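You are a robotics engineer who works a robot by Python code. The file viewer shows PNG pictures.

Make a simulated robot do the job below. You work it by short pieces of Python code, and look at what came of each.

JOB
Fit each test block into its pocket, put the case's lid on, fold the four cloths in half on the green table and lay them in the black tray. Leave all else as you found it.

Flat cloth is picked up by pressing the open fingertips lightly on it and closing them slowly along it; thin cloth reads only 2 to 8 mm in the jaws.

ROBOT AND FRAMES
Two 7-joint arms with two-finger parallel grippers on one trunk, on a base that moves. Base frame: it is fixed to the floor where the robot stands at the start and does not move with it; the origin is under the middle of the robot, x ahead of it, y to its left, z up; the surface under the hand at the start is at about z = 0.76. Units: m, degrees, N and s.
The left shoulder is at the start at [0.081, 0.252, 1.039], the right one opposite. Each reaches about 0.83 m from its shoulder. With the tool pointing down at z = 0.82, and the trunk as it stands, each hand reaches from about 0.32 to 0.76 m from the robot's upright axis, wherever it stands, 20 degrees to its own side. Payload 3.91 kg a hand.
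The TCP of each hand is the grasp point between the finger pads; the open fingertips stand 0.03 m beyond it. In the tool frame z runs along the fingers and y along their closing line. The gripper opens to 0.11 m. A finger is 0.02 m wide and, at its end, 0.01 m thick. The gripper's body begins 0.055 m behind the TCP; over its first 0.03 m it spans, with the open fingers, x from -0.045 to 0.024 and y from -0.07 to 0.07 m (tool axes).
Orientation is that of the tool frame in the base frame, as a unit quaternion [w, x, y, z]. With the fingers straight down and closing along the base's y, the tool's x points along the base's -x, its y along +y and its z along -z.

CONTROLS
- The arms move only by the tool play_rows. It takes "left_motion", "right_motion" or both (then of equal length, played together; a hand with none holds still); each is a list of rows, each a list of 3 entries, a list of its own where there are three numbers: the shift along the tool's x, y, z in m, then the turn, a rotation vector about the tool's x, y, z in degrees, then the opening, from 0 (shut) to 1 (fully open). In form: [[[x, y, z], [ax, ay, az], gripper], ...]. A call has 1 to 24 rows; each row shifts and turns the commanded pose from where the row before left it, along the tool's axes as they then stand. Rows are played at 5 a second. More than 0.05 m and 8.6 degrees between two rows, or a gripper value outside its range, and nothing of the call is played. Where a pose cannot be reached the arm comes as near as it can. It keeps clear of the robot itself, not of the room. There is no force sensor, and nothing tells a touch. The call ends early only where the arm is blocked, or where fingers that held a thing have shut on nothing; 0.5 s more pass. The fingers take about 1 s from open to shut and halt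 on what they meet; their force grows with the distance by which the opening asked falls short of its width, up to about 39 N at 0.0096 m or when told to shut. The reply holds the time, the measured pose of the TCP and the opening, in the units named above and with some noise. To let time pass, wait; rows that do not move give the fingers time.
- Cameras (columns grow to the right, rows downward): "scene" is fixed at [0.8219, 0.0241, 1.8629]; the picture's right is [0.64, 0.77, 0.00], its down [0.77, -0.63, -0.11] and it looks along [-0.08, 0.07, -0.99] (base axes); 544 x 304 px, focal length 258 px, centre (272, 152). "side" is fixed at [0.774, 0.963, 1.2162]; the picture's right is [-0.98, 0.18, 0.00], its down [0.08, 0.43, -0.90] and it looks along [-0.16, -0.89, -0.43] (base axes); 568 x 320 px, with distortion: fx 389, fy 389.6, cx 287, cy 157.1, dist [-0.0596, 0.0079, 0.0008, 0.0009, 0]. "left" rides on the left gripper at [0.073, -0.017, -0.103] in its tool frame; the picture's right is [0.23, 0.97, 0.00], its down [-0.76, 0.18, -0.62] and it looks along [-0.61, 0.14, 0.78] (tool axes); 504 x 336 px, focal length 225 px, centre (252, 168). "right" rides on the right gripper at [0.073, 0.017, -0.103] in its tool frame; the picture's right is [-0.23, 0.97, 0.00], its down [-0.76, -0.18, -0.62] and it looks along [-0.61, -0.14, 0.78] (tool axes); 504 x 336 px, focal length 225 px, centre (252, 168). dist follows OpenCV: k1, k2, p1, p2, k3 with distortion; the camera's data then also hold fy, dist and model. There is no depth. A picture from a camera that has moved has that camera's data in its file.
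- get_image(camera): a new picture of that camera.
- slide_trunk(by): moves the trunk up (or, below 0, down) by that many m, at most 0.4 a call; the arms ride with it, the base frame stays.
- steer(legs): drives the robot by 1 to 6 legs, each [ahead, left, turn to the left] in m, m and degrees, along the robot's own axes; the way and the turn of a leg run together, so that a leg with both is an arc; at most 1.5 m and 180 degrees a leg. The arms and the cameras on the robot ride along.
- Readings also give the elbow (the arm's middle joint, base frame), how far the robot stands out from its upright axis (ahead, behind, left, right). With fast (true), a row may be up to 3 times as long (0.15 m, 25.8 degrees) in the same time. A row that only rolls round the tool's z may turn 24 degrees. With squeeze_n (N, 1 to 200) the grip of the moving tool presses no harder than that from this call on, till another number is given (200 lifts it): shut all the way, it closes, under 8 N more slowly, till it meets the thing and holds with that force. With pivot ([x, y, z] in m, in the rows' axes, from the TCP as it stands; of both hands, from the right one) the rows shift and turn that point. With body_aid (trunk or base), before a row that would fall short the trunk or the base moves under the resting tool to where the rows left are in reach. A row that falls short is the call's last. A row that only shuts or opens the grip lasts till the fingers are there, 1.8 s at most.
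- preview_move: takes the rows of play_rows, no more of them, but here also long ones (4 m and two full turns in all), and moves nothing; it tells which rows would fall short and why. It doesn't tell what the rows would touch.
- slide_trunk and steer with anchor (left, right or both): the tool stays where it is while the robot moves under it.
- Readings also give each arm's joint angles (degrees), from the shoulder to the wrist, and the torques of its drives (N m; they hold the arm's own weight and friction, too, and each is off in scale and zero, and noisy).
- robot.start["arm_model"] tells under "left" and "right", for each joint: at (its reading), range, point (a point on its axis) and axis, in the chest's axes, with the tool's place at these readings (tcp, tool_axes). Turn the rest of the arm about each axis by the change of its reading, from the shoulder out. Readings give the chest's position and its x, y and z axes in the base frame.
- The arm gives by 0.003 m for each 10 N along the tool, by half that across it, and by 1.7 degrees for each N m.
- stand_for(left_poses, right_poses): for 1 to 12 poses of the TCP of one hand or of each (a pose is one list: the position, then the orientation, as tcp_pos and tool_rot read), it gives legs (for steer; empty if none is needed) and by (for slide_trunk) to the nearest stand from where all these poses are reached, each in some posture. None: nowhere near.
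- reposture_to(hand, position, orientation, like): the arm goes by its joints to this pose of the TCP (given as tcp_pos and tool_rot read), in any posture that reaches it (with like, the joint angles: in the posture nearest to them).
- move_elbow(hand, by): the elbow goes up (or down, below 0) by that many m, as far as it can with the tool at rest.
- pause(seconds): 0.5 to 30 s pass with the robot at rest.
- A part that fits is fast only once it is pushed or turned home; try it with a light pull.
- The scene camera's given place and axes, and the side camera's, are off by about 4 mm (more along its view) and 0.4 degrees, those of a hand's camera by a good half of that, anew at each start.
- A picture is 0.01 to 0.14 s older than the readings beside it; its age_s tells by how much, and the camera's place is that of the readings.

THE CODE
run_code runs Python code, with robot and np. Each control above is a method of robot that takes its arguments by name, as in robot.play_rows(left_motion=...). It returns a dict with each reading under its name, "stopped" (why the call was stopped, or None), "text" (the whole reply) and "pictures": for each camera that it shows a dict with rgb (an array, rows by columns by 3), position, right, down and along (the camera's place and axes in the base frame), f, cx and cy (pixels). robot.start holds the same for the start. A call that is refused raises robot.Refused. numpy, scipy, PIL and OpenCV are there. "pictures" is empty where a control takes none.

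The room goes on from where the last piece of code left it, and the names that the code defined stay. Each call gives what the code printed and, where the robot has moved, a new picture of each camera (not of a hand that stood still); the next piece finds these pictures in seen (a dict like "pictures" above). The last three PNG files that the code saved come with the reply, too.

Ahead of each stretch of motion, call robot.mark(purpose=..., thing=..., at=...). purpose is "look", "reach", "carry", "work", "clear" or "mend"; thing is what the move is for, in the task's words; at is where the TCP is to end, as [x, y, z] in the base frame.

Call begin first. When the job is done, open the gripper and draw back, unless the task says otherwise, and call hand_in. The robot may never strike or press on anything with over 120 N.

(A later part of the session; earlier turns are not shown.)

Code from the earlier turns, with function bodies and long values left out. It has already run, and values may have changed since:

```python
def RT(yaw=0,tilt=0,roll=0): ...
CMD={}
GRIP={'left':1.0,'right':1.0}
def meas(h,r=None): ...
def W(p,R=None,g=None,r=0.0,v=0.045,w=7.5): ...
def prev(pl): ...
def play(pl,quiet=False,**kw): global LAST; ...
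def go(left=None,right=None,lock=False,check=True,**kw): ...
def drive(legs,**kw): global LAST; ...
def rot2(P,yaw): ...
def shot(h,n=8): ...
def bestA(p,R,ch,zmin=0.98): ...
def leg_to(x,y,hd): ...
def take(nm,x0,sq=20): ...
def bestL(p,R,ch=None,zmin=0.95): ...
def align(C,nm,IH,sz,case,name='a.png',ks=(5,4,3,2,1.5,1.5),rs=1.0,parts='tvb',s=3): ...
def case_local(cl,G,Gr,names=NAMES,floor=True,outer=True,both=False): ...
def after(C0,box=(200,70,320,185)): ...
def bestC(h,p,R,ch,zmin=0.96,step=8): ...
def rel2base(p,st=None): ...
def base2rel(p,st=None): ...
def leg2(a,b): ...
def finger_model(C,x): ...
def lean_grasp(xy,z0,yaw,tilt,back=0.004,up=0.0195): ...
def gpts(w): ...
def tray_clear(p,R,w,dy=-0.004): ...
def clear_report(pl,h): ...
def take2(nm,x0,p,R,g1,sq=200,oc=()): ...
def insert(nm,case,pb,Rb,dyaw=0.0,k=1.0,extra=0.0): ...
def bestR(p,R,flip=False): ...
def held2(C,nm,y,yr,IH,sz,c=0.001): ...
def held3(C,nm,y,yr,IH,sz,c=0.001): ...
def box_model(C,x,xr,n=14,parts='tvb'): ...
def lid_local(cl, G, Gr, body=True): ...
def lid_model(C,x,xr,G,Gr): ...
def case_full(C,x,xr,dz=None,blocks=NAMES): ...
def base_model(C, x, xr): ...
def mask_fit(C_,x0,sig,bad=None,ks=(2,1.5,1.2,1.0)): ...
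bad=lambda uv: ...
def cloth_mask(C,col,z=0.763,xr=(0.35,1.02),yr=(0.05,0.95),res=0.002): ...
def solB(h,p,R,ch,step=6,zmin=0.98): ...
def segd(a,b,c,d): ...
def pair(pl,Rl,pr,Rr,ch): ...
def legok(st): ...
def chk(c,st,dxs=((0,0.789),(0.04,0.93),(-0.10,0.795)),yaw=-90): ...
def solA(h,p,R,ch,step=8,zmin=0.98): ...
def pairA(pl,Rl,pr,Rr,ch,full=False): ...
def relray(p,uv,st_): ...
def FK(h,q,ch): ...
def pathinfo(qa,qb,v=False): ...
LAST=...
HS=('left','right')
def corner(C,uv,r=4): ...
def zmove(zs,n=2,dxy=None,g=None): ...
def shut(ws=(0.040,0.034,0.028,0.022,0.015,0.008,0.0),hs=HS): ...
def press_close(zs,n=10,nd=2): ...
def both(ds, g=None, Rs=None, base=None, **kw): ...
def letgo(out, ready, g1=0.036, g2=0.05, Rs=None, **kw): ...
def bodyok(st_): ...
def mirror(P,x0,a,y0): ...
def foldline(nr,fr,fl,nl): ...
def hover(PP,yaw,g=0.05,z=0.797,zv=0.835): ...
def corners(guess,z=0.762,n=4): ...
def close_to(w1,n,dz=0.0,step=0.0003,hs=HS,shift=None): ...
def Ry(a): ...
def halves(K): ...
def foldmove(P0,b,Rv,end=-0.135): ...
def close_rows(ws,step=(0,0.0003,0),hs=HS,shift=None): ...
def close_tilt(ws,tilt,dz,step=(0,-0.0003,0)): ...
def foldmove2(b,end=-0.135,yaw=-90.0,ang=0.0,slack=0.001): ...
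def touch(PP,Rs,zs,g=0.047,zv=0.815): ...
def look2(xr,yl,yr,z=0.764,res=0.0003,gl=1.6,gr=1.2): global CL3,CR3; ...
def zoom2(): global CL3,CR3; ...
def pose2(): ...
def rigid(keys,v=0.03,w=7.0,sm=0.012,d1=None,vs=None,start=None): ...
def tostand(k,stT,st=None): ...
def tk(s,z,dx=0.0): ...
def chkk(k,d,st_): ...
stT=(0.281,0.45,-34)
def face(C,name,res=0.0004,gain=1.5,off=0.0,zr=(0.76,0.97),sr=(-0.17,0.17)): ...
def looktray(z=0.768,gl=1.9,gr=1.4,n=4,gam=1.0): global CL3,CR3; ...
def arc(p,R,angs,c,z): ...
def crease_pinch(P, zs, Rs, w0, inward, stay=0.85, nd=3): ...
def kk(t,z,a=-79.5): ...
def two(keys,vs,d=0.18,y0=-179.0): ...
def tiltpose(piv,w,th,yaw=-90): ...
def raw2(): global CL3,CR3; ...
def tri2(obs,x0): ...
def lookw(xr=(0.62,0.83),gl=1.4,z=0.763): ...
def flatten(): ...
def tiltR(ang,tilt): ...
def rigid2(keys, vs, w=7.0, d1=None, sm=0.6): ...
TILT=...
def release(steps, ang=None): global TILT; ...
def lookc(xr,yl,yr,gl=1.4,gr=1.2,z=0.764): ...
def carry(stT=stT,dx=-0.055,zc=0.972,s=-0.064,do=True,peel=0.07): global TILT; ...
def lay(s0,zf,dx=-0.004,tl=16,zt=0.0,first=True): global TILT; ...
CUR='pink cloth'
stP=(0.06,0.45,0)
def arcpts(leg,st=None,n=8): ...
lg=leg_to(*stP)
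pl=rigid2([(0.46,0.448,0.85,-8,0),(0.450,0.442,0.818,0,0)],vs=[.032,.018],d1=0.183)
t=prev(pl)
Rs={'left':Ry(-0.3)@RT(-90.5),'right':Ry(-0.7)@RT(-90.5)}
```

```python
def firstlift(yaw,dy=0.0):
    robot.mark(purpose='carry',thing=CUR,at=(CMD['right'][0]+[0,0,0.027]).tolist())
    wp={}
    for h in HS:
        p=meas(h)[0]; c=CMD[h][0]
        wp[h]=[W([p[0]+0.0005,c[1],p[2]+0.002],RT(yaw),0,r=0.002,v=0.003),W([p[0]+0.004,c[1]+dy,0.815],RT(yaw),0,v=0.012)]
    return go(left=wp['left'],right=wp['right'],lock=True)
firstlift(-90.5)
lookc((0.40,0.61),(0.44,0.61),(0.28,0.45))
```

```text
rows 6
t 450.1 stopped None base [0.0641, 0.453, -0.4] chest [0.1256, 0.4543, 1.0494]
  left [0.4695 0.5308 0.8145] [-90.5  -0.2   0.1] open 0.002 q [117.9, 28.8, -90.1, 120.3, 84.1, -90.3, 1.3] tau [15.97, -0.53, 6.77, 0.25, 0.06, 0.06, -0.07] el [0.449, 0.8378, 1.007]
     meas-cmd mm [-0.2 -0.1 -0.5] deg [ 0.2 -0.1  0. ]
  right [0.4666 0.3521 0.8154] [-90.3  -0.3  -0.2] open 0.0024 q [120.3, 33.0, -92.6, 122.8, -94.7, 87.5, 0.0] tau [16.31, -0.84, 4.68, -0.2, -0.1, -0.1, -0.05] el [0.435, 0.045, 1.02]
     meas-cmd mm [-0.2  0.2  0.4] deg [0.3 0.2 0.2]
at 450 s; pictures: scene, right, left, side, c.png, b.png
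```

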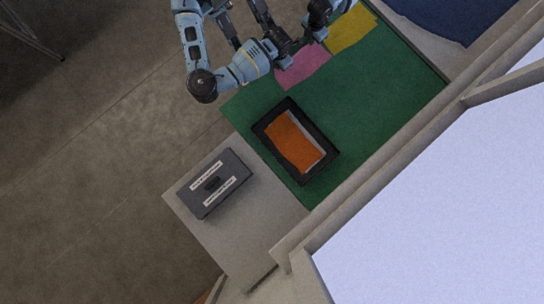

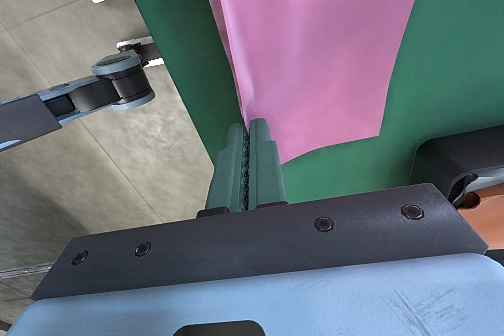

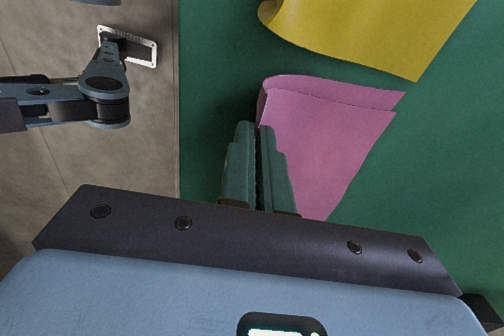

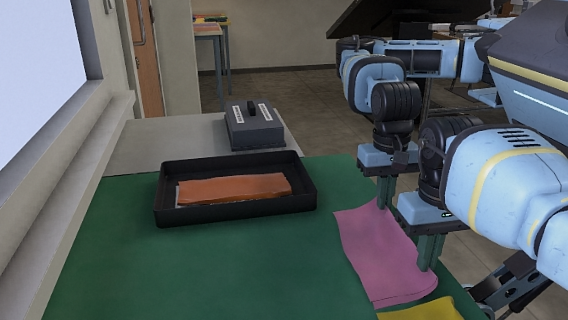

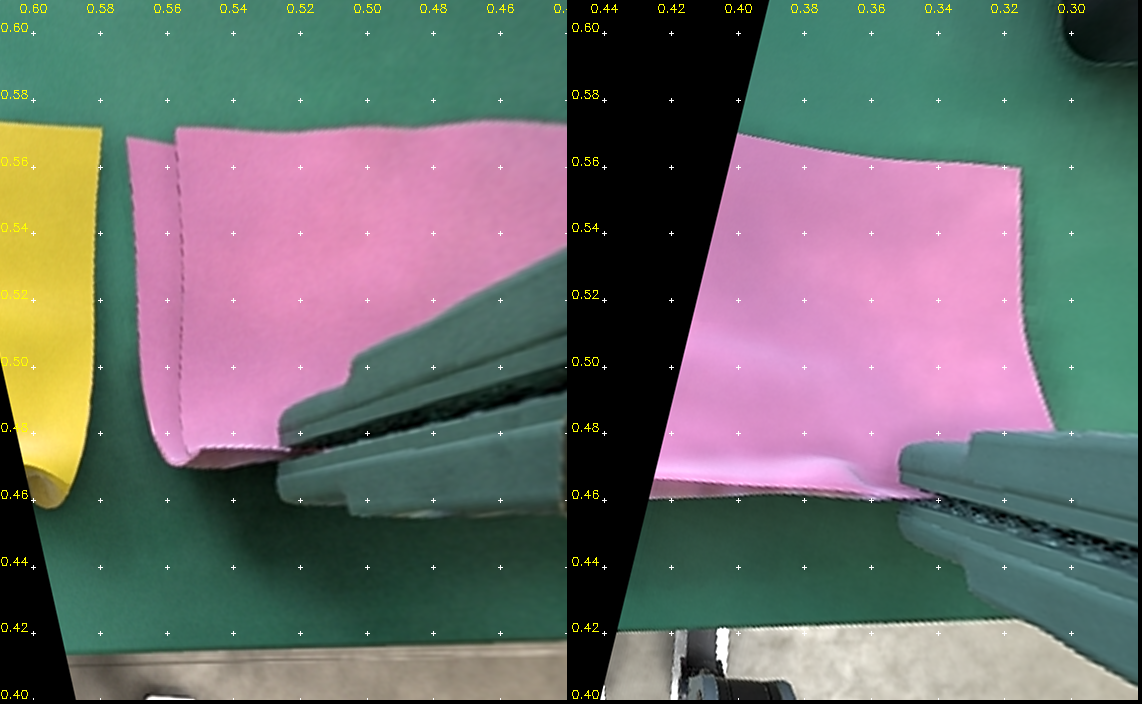

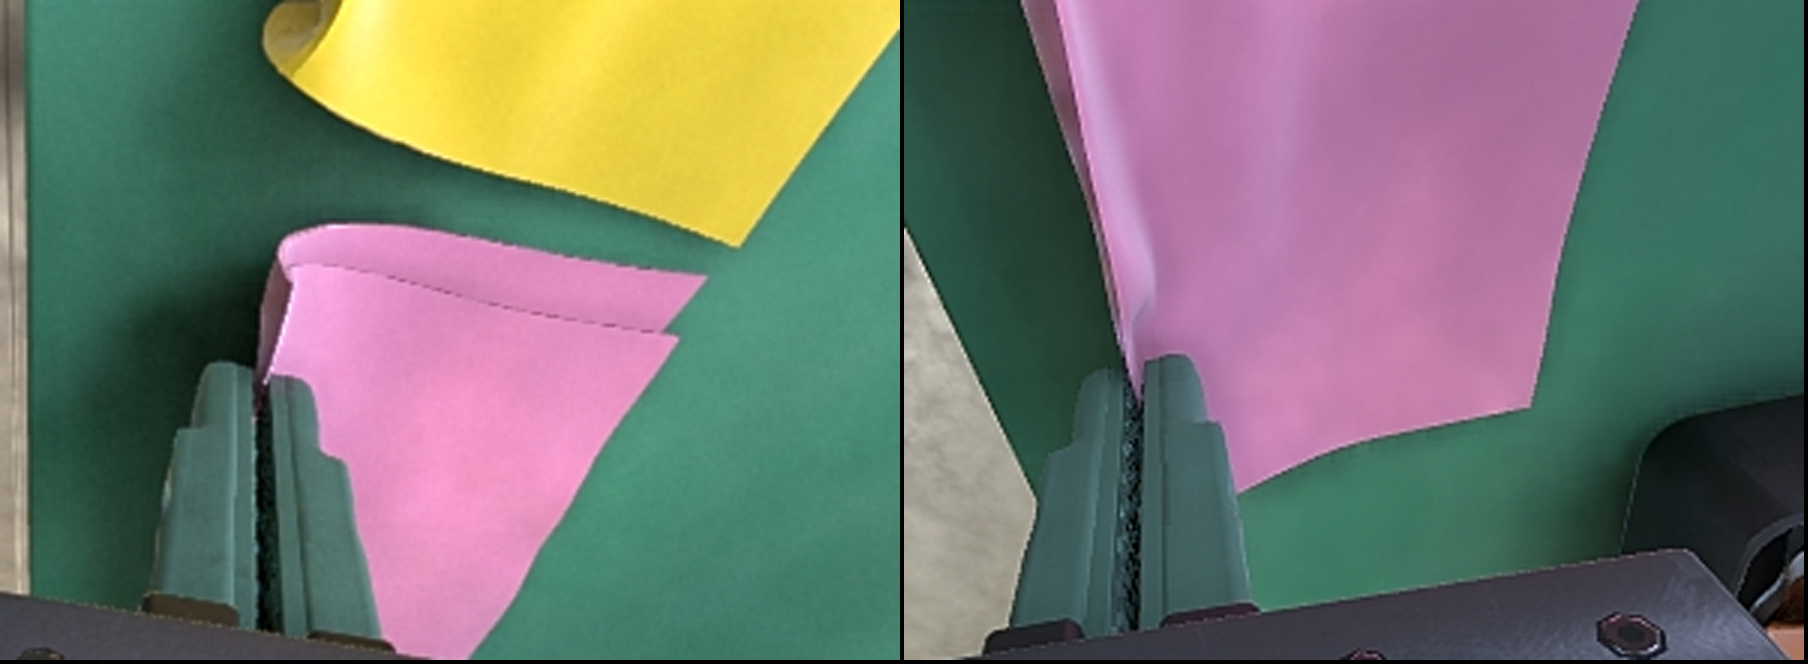

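```python
def carry(stT=stT,dx=-0.055,zc=0.972,s=-0.064,do=True,peel=0.07):
    global TILT
    TILT=0.0
    k0,d0=pose2(); kT=tk(s,zc,dx); k3=tostand(kT,stT); a=np.radians(k0[3]); n=np.array([np.cos(a),np.sin(a)])
    print(np.round(k0,3),d0,np.round(k3,3),chkk(kT,d0,stT))
    c=k0[:2]; keys=[(*(c+n*0.001),0.802,k0[3],0)] if k0[2]<0.8 else []; vs=[.009] if keys else []
    keys+=[(*(c+n*0.022),0.85,k0[3],0),(*(c+n*peel),0.915,k0[3]-2,0),tuple(k3)+(0,)]; vs+=[.016,.022,.028]
    pl=rigid2(keys,vs=vs,d1=d0-0.001)
    t=prev(pl); print(t,len(pl['left']))
    if 'every row is in reach' not in t or not do: return False
    robot.mark(purpose='carry',thing=CUR,at=list(map(float,kT[:3])))
    r=play(pl)
    if r['stopped'] or min(r['left_opening'],r['right_opening'])<0.001: print('check grip'); return False
    return True
if carry(s=-0.058,dx=-0.03):
    lg=leg_to(*stT); print(lg,[(legok(s),bodyok(s)) for s in arcpts(lg,n=4)])
    drive([lg]); raw2(); D=shot('side',8); face(D,'a.png',gain=1.8,zr=(0.78,0.96)); print(pose2())
```

```text
[ 0.468  0.441  0.815 -0.928] 0.17902349007881624 [  0.607   0.44    0.972 -55.4  ] (25, 23, np.float64(0.176))
every row is in reach 16
rows 16
t 453.7 stopped None base [0.0641, 0.453, -0.4] chest [0.1259, 0.4543, 1.047]
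  left [0.6797 0.4902 0.9715] [-144.8    0.2   -0.1] open 0.002 q [132.3, 5.8, -80.6, 56.9, 91.8, -103.3, -92.6] tau [21.0, 1.32, 6.0, 0.12, -0.04, -0.01, -0.04] el [0.474, 0.7091, 1.0899]
     meas-cmd mm [-0.7 -0.1 -0.5] deg [-0.1  0.2  0.1]
  right [0.5342 0.3896 0.9723] [-144.8    0.1   -0.1] open 0.0024 q [138.0, 23.2, -85.7, 101.0, -74.9, 97.0, 43.8] tau [18.65, -0.25, 4.96, -2.2, 0.01, 0.08, -0.13] el [0.4481, 0.0971, 1.1159]
     meas-cmd mm [0.3 0.3 0.3] deg [0.1 0.1 0.1]
[0.21109890337785517, 0.06216012494385047, -33.6] [(True, np.True_), (True, np.True_), (True, np.True_), (True, np.True_), (True, np.True_)]
t 456.0 stopped None base [0.2765, 0.4508, -33.7] chest [0.331, 0.4162, 1.0471]
  left [0.8129 0.1402 0.9714] [-178.3    0.2   -0. ] open 0.002 q [132.3, 5.8, -80.6, 56.7, 91.8, -103.3, -92.7] tau [20.97, 0.31, 6.4, -0.18, -0.03, -0.08, -0.13] el [0.761, 0.4361, 1.09]
     meas-cmd mm [0. 0. 0.] deg [0. 0. 0.]
  right [0.6351 0.1365 0.9714] [-178.3    0.1   -0.2] open 0.0024 q [138.0, 23.3, -85.7, 101.2, -75.0, 97.0, 43.7] tau [18.2, -0.52, 5.0, -2.51, 0.02, 0.01, -0.04] el [0.401, -0.0599, 1.116]
     meas-cmd mm [0. 0. 0.] deg [0. 0. 0.]
(array([  0.724 ,   0.1384,   0.9714, -88.8079]), np.float64(0.17783849414567135))
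at 458 s; pictures: scene, right, left, side, b.png, a.png
```

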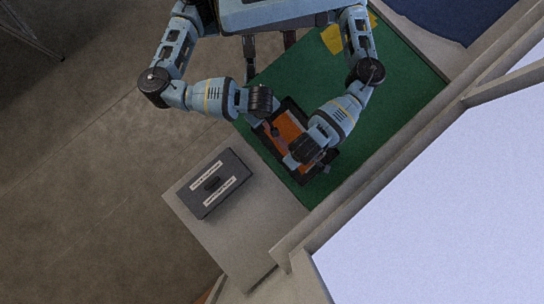

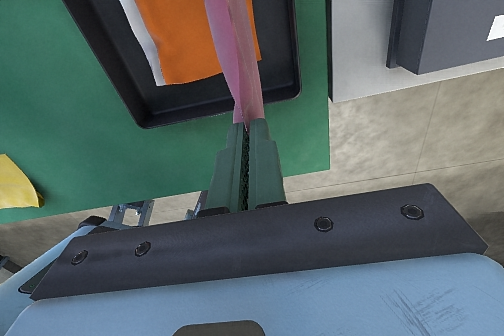

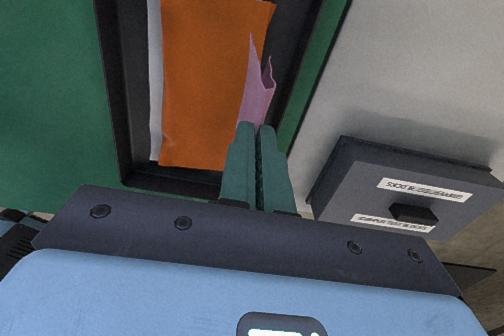

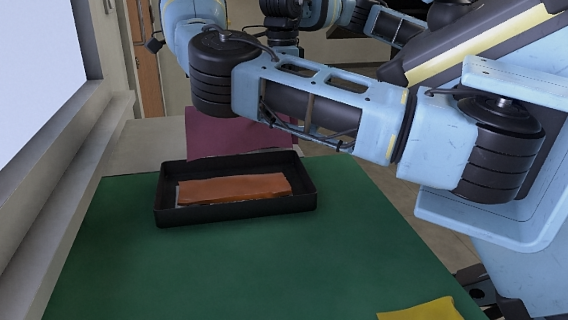

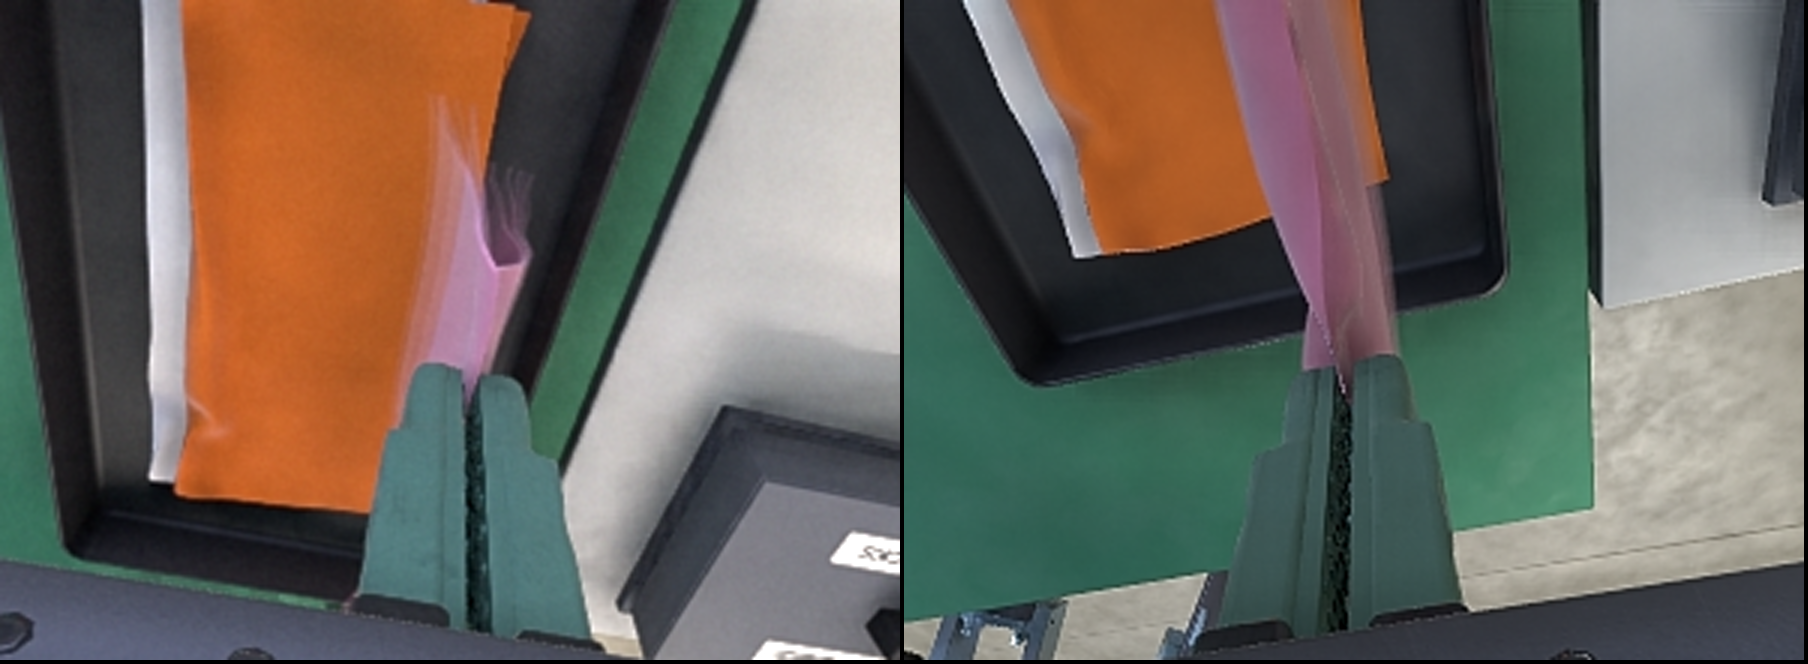

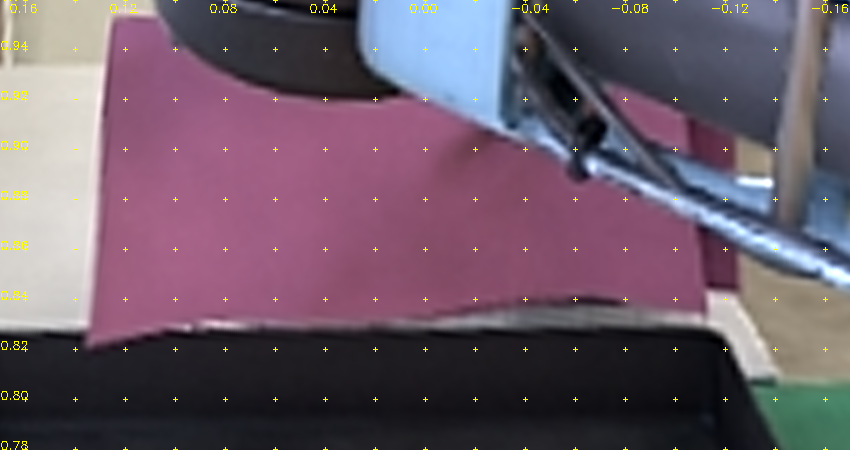

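```python
raw2()
```

```text
at 458 s; pictures: b.png
```

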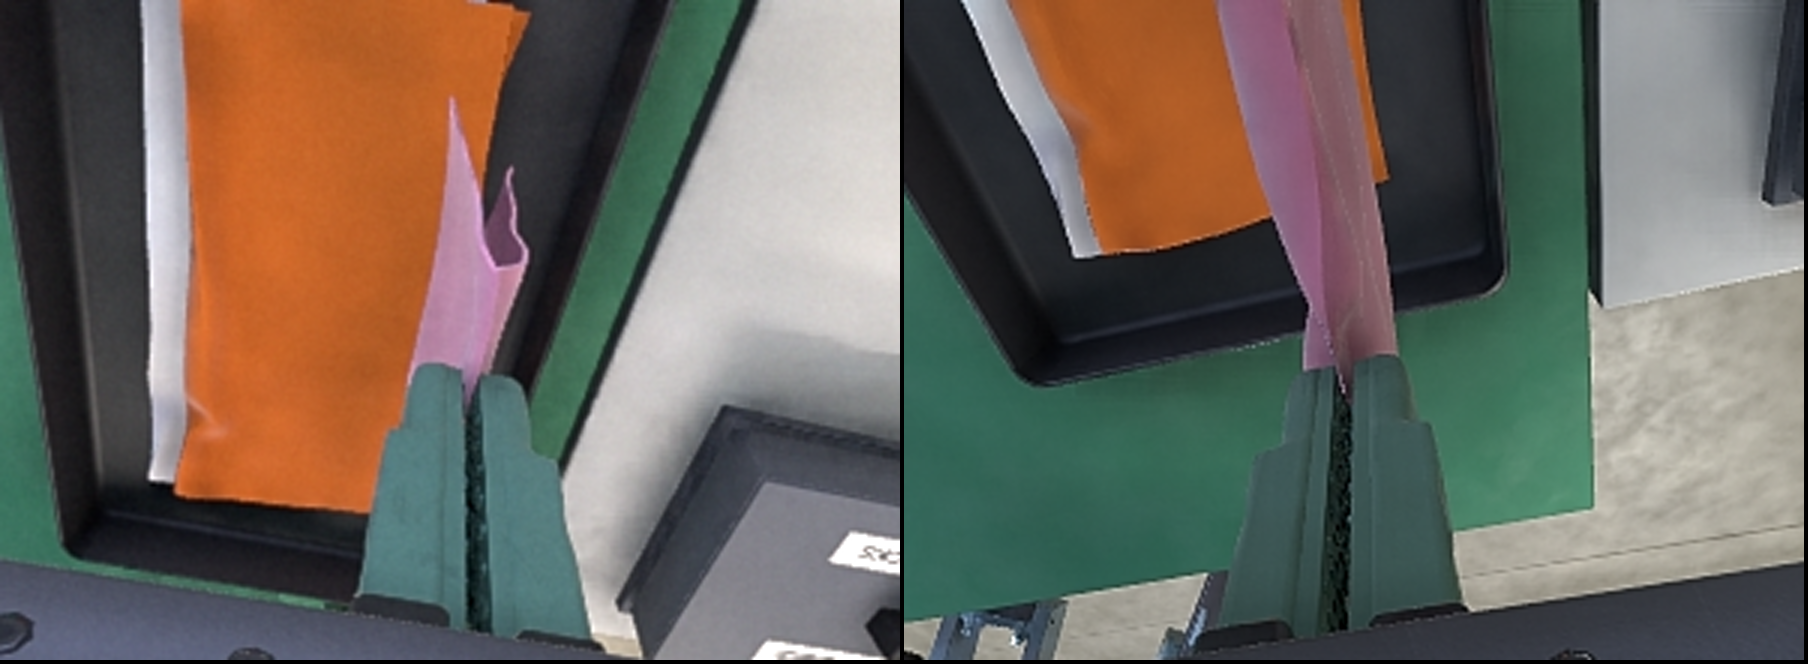

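```python
def lay(s0,zf,dx=-0.004,tl=16,zt=0.0,drag=0.0):
    global TILT
    keys=[tk(s0+0.006,0.955,dx)+(0,),tk(s0,0.922+zt,dx)+(0,),tk(s0+0.030+0.2*drag,0.890+zt,dx)+(4,),tk(s0+0.068+drag,0.864+zt,dx)+(9,),tk(s0+0.112+drag,zf+0.012,dx)+(tl-1,),tk(s0+0.122+drag,zf,dx)+(tl,)]
    pl=rigid2(keys,vs=[.016,.012,.015,.018,.018,.012]); t=prev(pl); print(t,[np.round(a[0],3).tolist() for a in pl['right']])
    if 'every row is in reach' not in t: return
    robot.mark(purpose='carry',thing=CUR,at=pl['right'][-1][0].tolist())
    play(pl); TILT=float(tl)
lay(-0.074,0.816,dx=-0.003,zt=0.004,drag=0.010)
looktray(n=4,gl=1.5,gr=1.2,z=0.772); raw2()
```

```text
every row is in reach [[0.639, 0.136, 0.969], [0.648, 0.132, 0.964], [0.659, 0.129, 0.956], [0.664, 0.126, 0.947], [0.664, 0.124, 0.936], [0.664, 0.125, 0.925], [0.664, 0.134, 0.915], [0.664, 0.144, 0.905], [0.664, 0.156, 0.895], [0.664, 0.17, 0.886], [0.663, 0.186, 0.878], [0.663, 0.201, 0.869], [0.663, 0.215, 0.858], [0.663, 0.229, 0.846], [0.662, 0.242, 0.835], [0.662, 0.253, 0.825], [0.662, 0.26, 0.817], [0.662, 0.262, 0.815]]
rows 18
t 462.3 stopped None base [0.2769, 0.4507, -33.7] chest [0.3307, 0.4163, 1.0479]
  left [0.8397 0.2645 0.8146] [-178.4   -0.    15.9] open 0.002 q [112.4, 39.9, -81.3, 98.1, 80.9, -76.8, -87.1] tau [17.97, 0.08, 8.07, 0.5, -0.05, 0.16, -0.08] el [0.8151, 0.624, 0.988]
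     meas-cmd mm [-0.  -0.3 -0.2] deg [ 0.1 -0.2  0.1]
  right [0.6621 0.2616 0.815 ] [-178.6    0.2   15.8] open 0.0024 q [128.0, -3.3, -100.6, 95.9, -93.7, 93.1, 63.6] tau [17.96, 1.25, 4.94, -1.07, -0.11, 0.2, -0.07] el [0.5049, 0.0541, 1.056]
     meas-cmd mm [ 0.1 -0.1  0.2] deg [ 0.2  0.  -0.2]
at 462 s; pictures: scene, right, left, side, c.png, b.png
```

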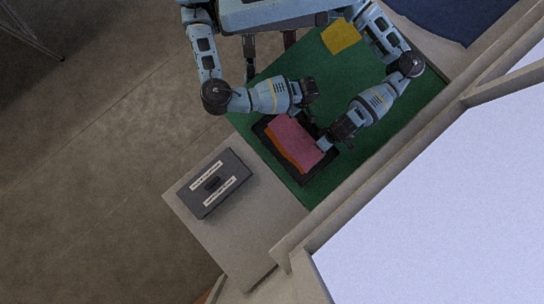

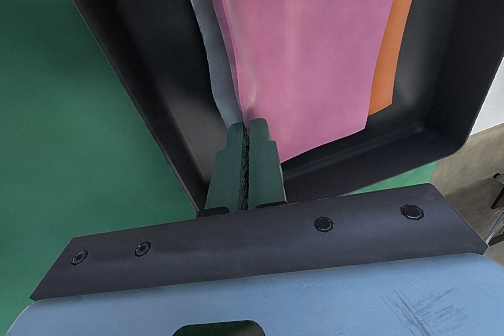

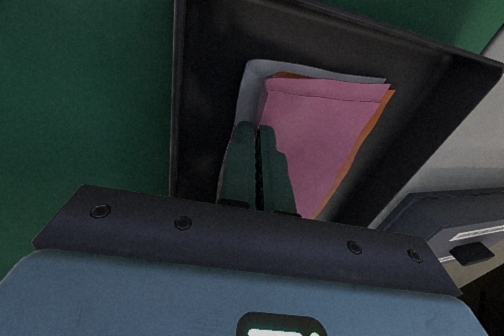

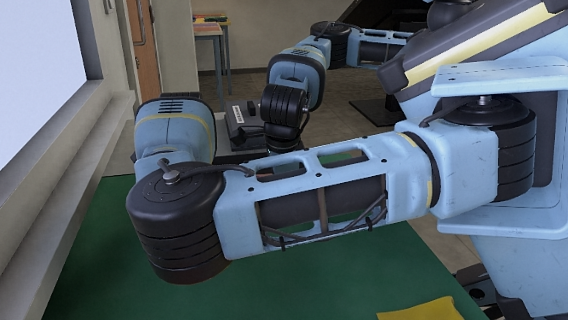

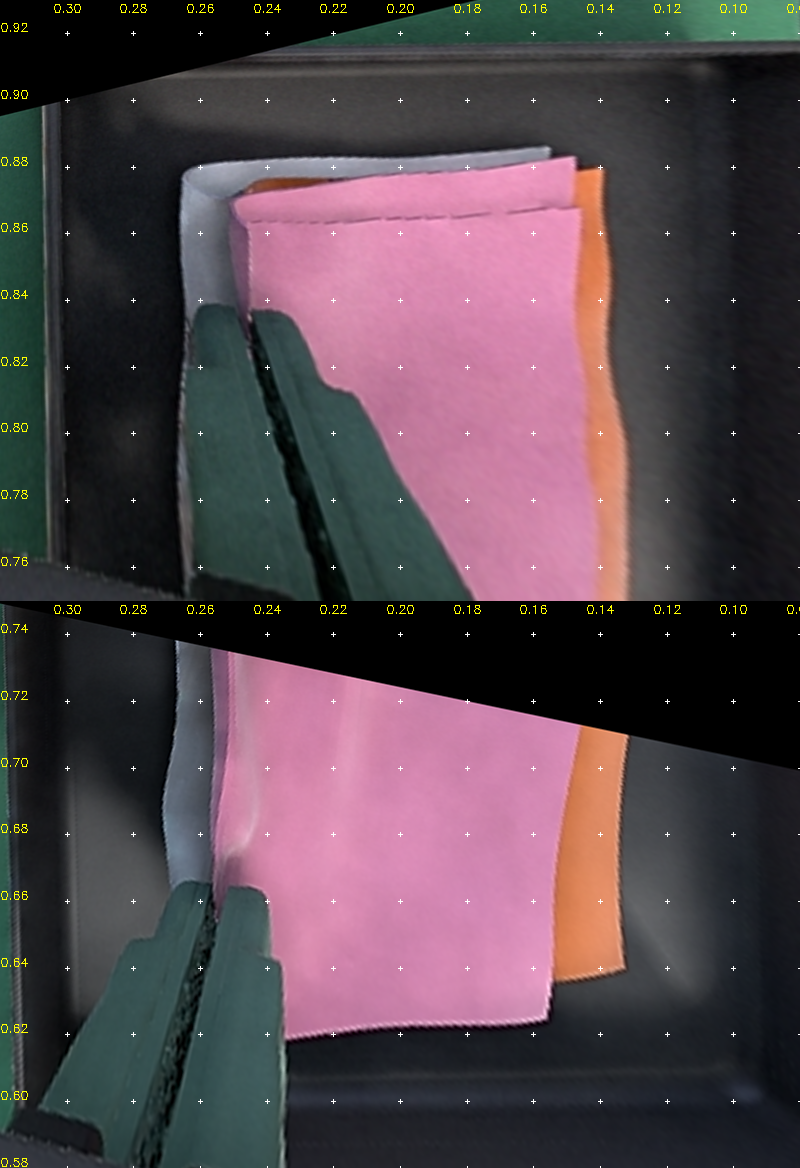

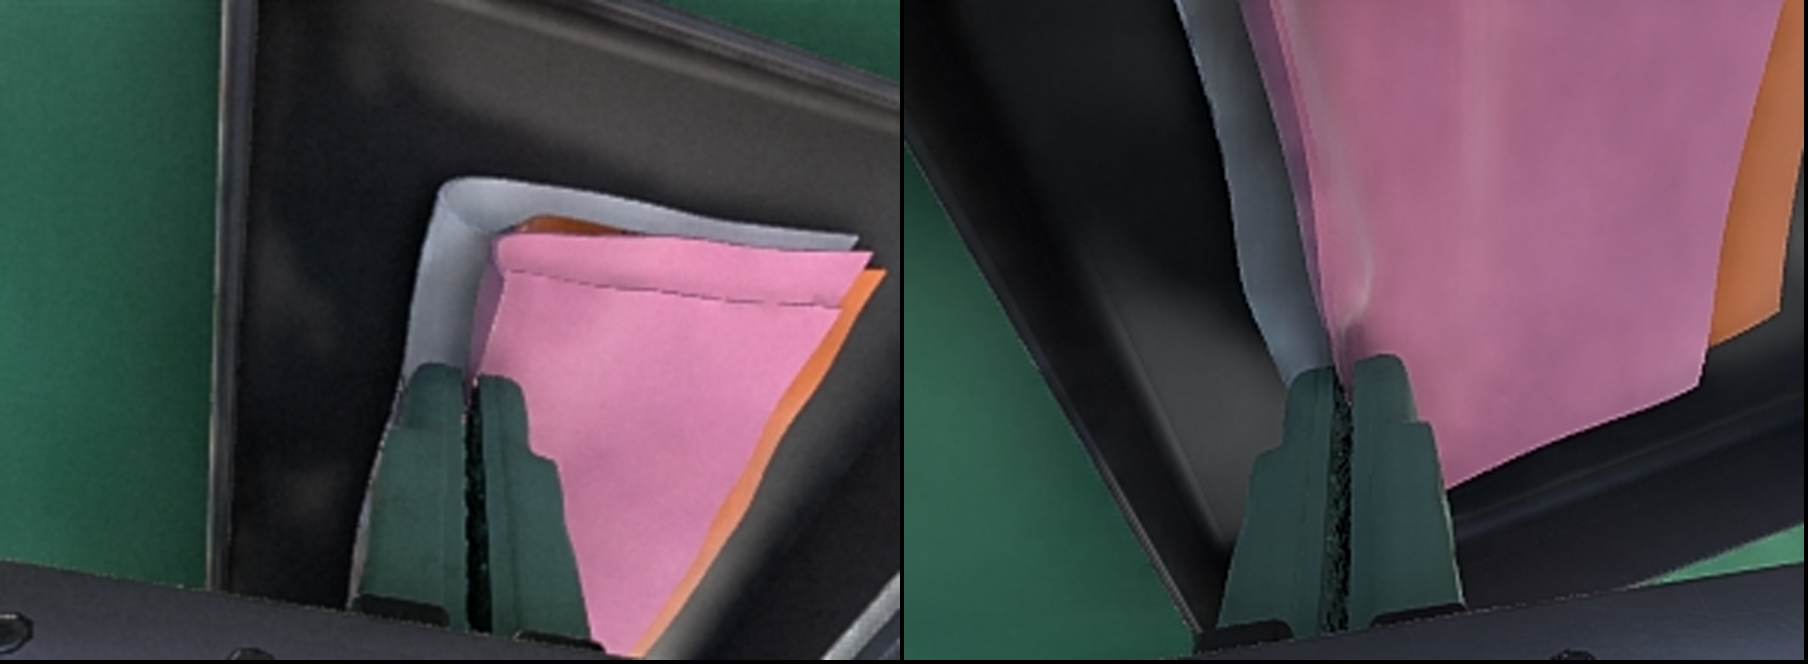

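```python
robot.mark(purpose='clear',thing=CUR,at=[0.662,0.262,0.88])
release([(0.003,-0.001,0.013,15),(0.006,-0.001,0.015,13),(0.011,0.0,0.015,11),(0.016,0.004,0.015,9),(0.019,0.013,0.015,7),(0.018,0.028,0.017,5),(0.014,0.046,0.022,2),(0.008,0.064,0.028,0)])
looktray(n=4,gl=1.5,gr=1.2,z=0.772); raw2()
```

```text
rows 8
t 465.2 stopped None base [0.2769, 0.4507, -33.7] chest [0.3308, 0.4163, 1.0475]
  left [0.8402 0.2651 0.8792] [-178.4   -0.1    0. ] open 0.028 q [122.7, 31.2, -82.9, 88.6, 88.9, -96.5, -87.3] tau [19.08, -0.2, 7.86, 0.34, -0.04, 0.0, -0.07] el [0.8161, 0.5711, 1.0348]
     meas-cmd mm [ 0.5  0.6 -0.8] deg [ 0.  -0.1  0. ]
  right [0.6615 0.2624 0.8806] [-178.6   -0.2    0.1] open 0.0276 q [129.4, 5.1, -90.0, 98.8, -84.6, 89.6, 58.4] tau [17.9, 0.15, 4.93, -1.34, -0.02, 0.01, -0.03] el [0.4802, 0.012, 1.07]
     meas-cmd mm [-0.5  1.   0.6] deg [-0.1 -0.2 -0.2]
at 465 s; pictures: scene, right, left, side, c.png, b.png
```

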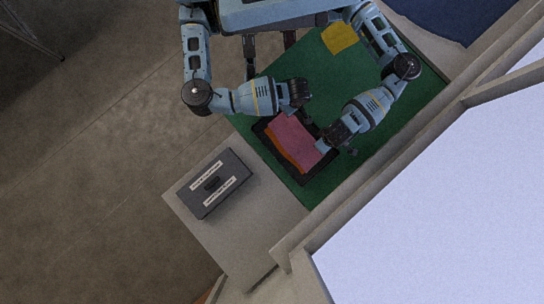

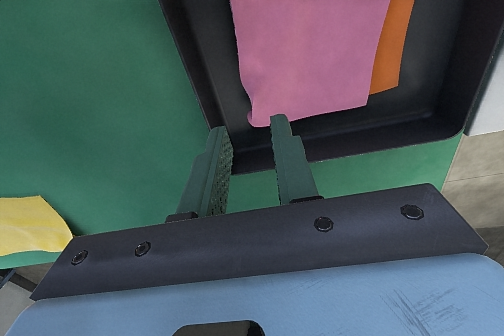

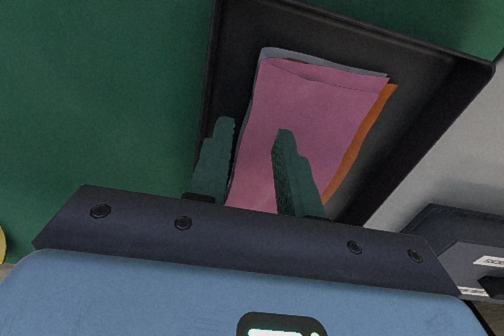

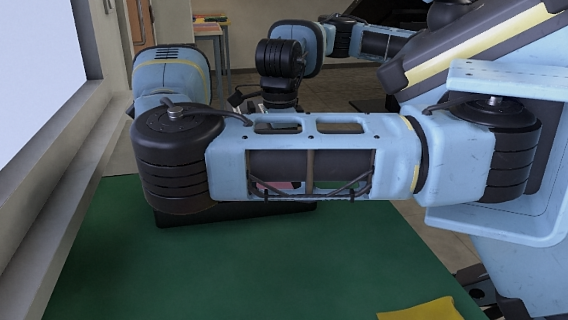

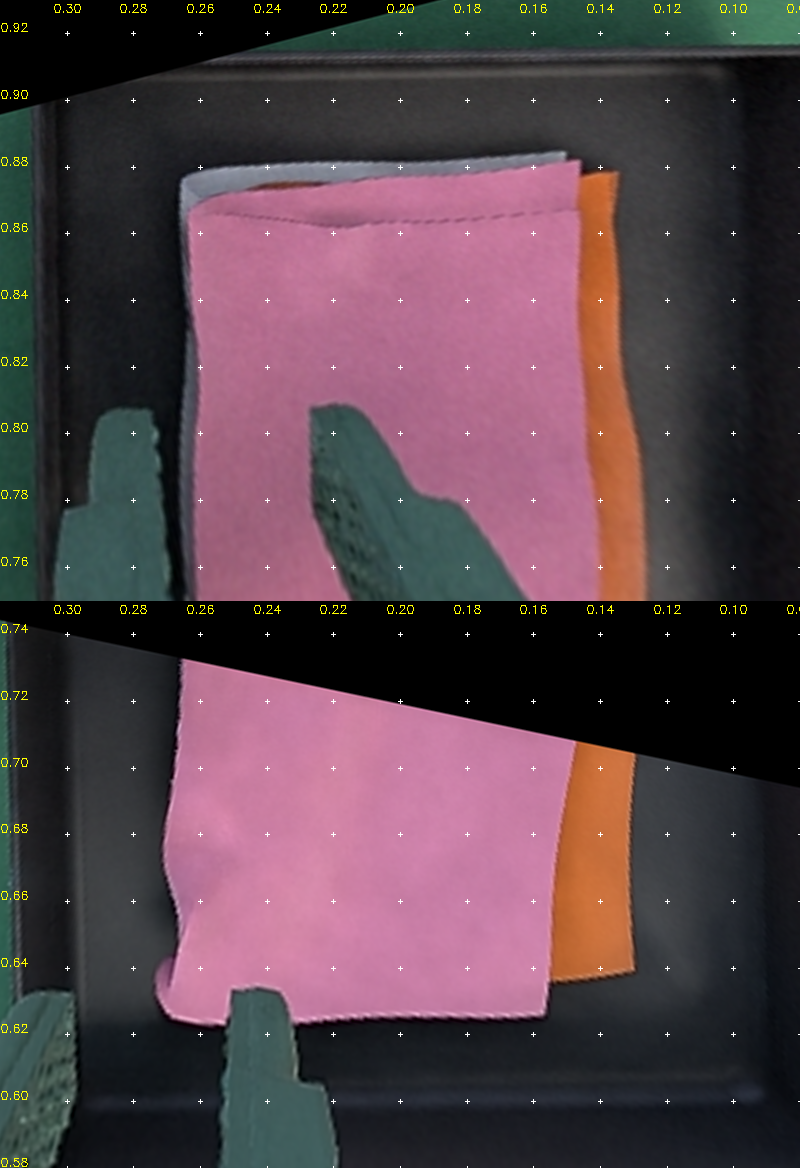

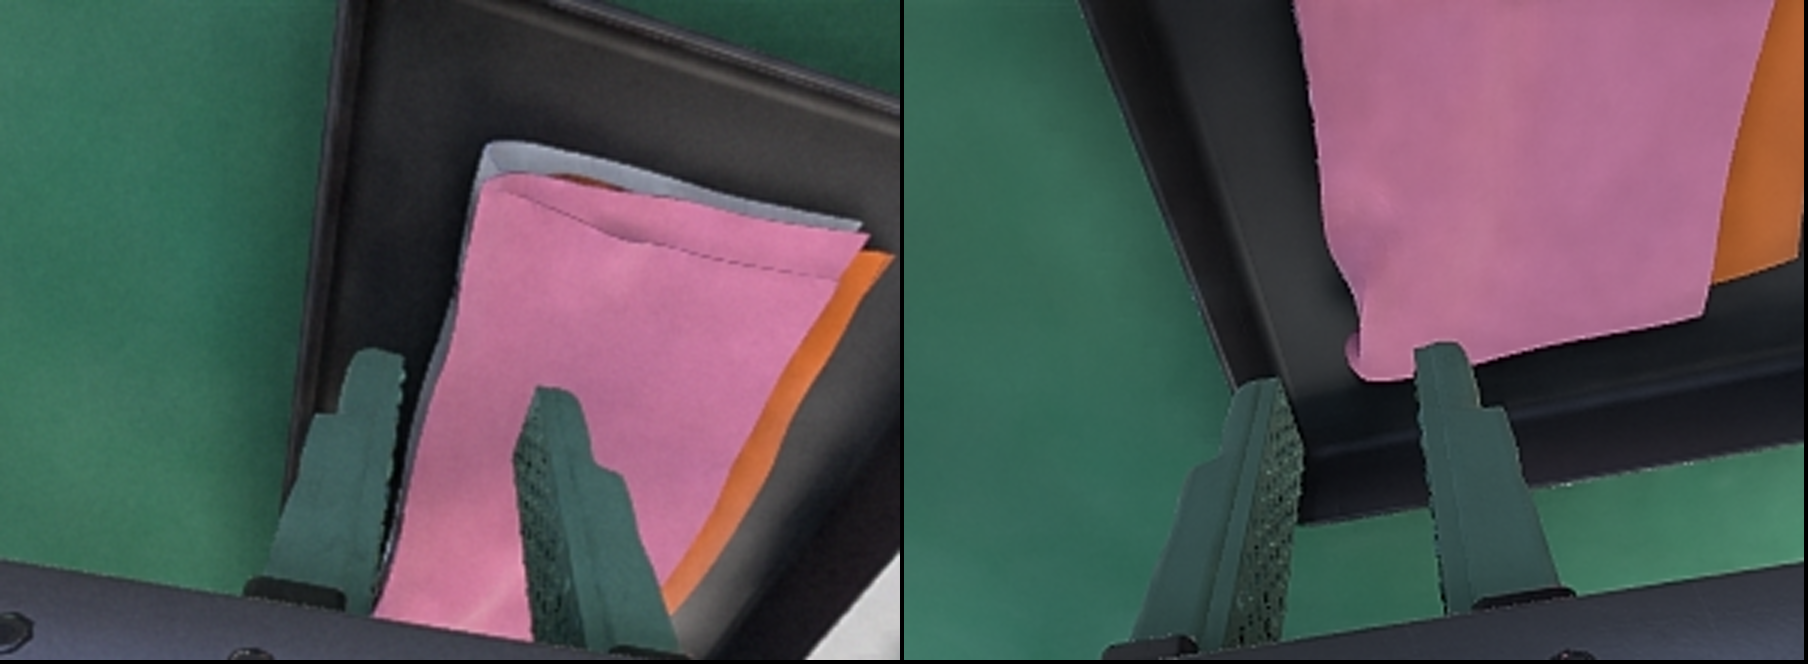

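```python
CUR='yellow cloth'; stY=(0.062,0.461,27)
lg=leg_to(*stY); print(lg,[(np.round(s,3).tolist(),legok(s),bool(bodyok(s))) for s in arcpts(lg,n=4)])
robot.mark(purpose='reach',thing=CUR,at=[0.456,0.62,0.822])
drive([lg]); print(pose2())
pl=rigid2([(0.462,0.722,0.852,-6,0),(0.460,0.713,0.824,0,0)],vs=[.03,.018],d1=0.183)
for h in HS: pl[h]=[(a,b,(0.028+0.003*min(1,(i+1)/3))/0.11) for i,(a,b,c) in enumerate(pl[h])]
t=prev(pl); print(t,len(pl['left']))
if 'every row is in reach' in t:
    play(pl); lookc((0.40,0.62),(0.71,0.88),(0.55,0.72),gl=1.2,gr=1.0)
```

```text
[-0.22553480974825804, -0.0023853250735654872, 60.7] [([0.277, 0.451, -33.7], True, True), ([0.226, 0.475, -18.525], True, True), ([0.171, 0.485, -3.35], True, True), ([0.115, 0.48, 11.825], True, True), ([0.062, 0.461, 27.0], True, True)]
t 468.3 stopped None base [0.0654, 0.46, 26.6] chest [0.1213, 0.4922, 1.0474]
  left [0.5036 0.8608 0.8796] [-117.9   -0.2   -0. ] open 0.028 q [122.8, 31.2, -82.9, 88.6, 88.9, -96.5, -87.2] tau [19.72, -0.67, 7.87, -0.51, 0.0, -0.14, -0.04] el [0.225, 0.9909, 1.035]
     meas-cmd mm [0. 0. 0.] deg [0. 0. 0.]
  right [0.4184 0.7038 0.8805] [-118.2   -0.2    0.1] open 0.0276 q [129.5, 5.3, -90.0, 98.9, -84.6, 89.6, 58.3] tau [17.84, 0.93, 4.72, -1.06, -0.04, -0.05, -0.08] el [0.546, 0.423, 1.0701]
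     meas-cmd mm [0. 0. 0.] deg [0. 0. 0.]
(array([  0.461 ,   0.7823,   0.88  , -28.4876]), np.float64(0.17862821725584124))
every row is in reach 7
rows 7
t 470.5 stopped None base [0.0652, 0.4599, 26.7] chest [0.1209, 0.4924, 1.0468]
  left [0.46   0.8044 0.824 ] [-89.4   0.    0.2] open 0.031 q [117.4, 32.7, -85.5, 103.4, 84.9, -92.0, -45.5] tau [17.41, 0.62, 8.07, 0.46, 0.0, -0.06, -0.08] el [0.217, 0.9951, 1.0051]
     meas-cmd mm [ 0.  -0.1  0. ] deg [ 0.  -0.2  0.1]
  right [0.4601 0.6215 0.8246] [-89.6  -0.   -0.2] open 0.0306 q [123.7, 21.1, -93.6, 112.3, -91.4, 86.6, 27.4] tau [18.12, -1.18, 4.89, -0.51, -0.08, -0.02, -0.08] el [0.5771, 0.336, 1.0329]
     meas-cmd mm [0.1 0.  0.6] deg [-0.   0.2  0.1]
at 471 s; pictures: scene, right, left, side, c.png, b.png
```

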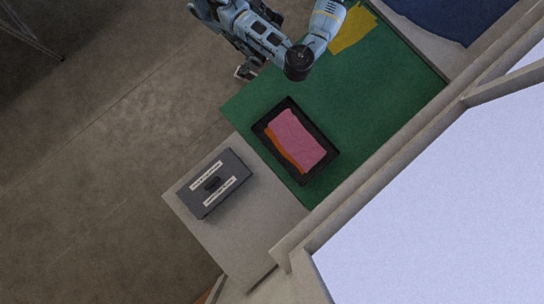

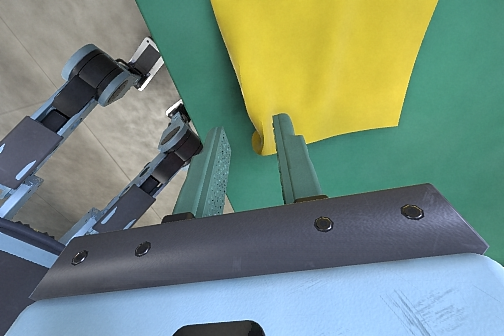

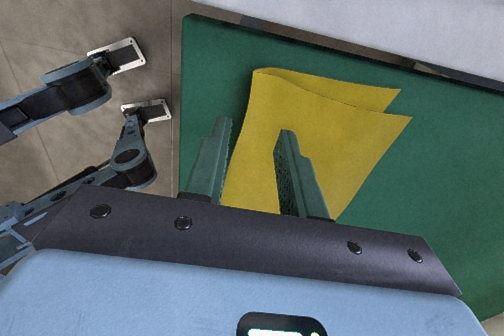

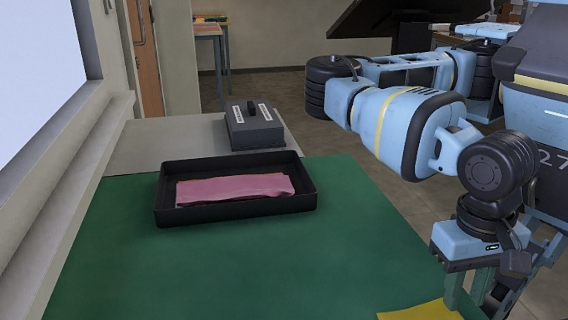

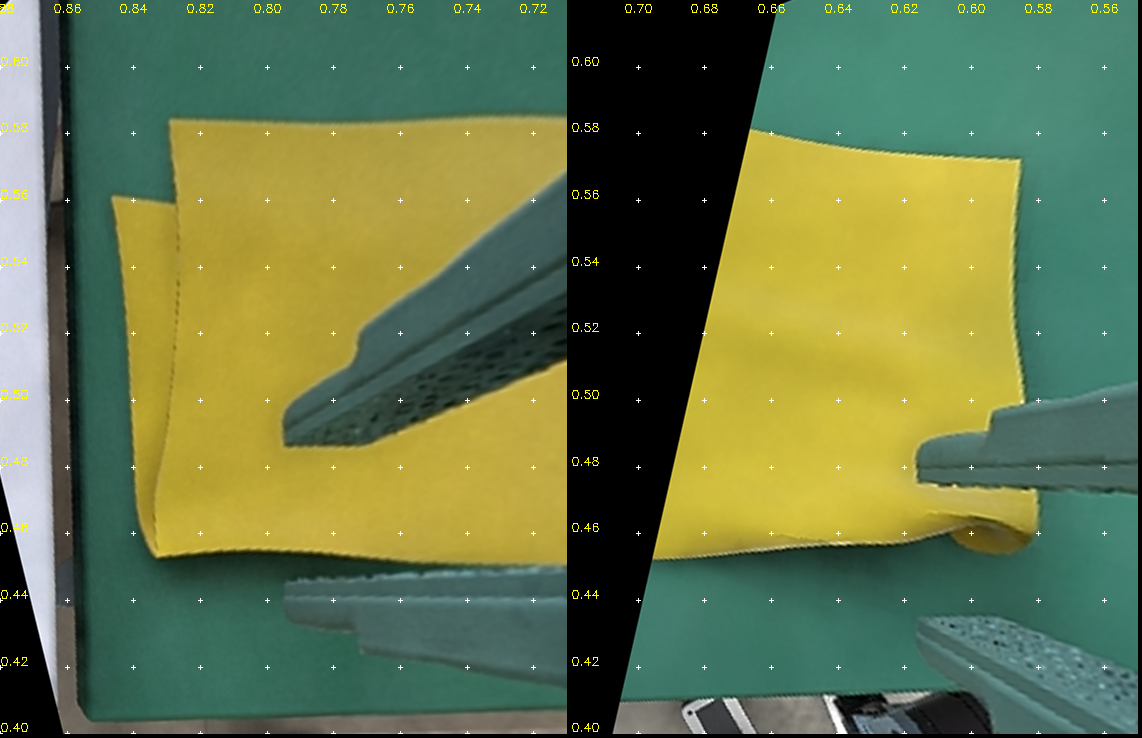

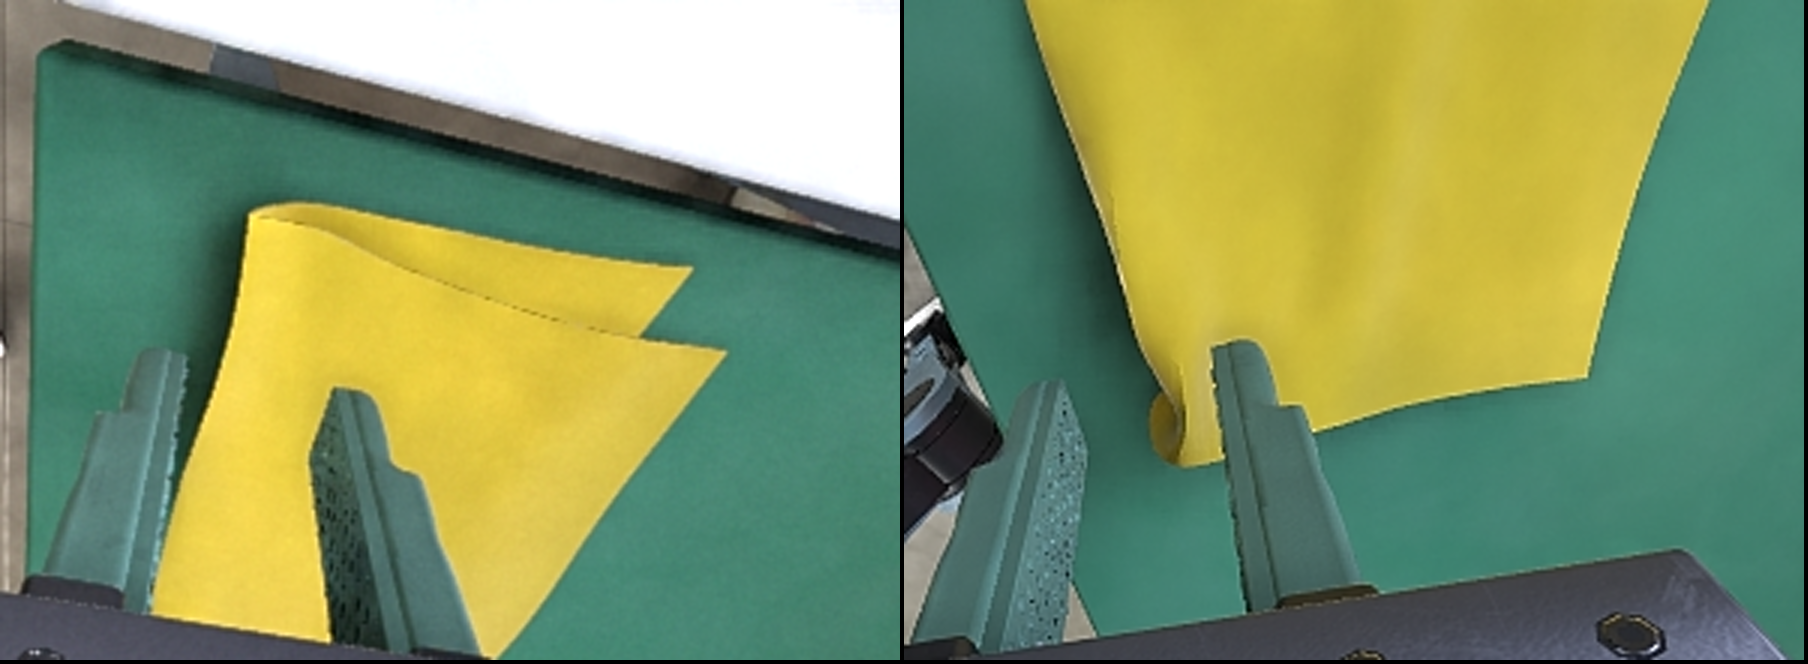

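```python
robot.mark(purpose='work',thing=CUR,at=[0.449,0.624,0.788])
S0={'left':0.4905,'right':0.481}; S1={'left':0.4665,'right':0.469}; OUT=0.428; YY={'left':0.800,'right':0.622}
Rs={'left':Ry(2.5)@RT(-90),'right':Ry(2.2)@RT(-90)}; zs={'left':0.7885,'right':0.7895}
pl={}
for h in HS:
    p,R=CMD[h]; w0=S0[h]-OUT; q=np.array([(S0[h]+OUT)/2+0.0012,YY[h],zs[h]]); top=q+[0,0,0.006]
    rows=[(p+(top-p)*s,Rs[h],GRIP[h]+(w0/0.11-GRIP[h])*min(1,1.5*s)) for s in(1/3,2/3,1.0)]+[(q+[0,0,0.002],Rs[h],w0/0.11),(q,Rs[h],w0/0.11)]
    for f in(0.25,0.5,0.75,1.0):
        dr=(S0[h]-S1[h])*f; rows.append((q+[-dr/2-0.0015*f,0.003*f,0],Rs[h],(w0-dr)/0.11))
    pl[h]=rows
t=prev(pl); print(t)
if 'every row is in reach' in t:
    play(pl); lookc((0.40,0.62),(0.71,0.88),(0.55,0.72),gl=1.2,gr=1.0)
```

```text
every row is in reach
rows 9
t 472.8 stopped None base [0.0652, 0.4599, 26.7] chest [0.1208, 0.492, 1.0478]
  left [0.4473 0.8025 0.7899] [-90.    0.2  -2.3] open 0.0384 q [113.9, 32.9, -87.2, 103.6, 83.1, -90.9, -46.1] tau [15.38, 0.34, 6.28, 0.64, 0.24, -0.35, -0.11] el [0.2129, 0.9948, 0.9869]
     meas-cmd mm [ 0.3 -0.5  1.4] deg [-0.2 -0.2  0. ]
  right [0.4496 0.6258 0.7916] [-90.   -0.   -1.8] open 0.0416 q [120.5, 19.8, -96.3, 111.2, -93.9, 83.4, 28.4] tau [15.33, -1.13, 4.21, 0.78, 0.3, -0.38, -0.09] el [0.575, 0.344, 1.0148]
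     meas-cmd mm [1.4 0.8 2.1] deg [-0.  -0.4 -0. ]
at 473 s; pictures: scene, right, left, side, c.png, b.png
```

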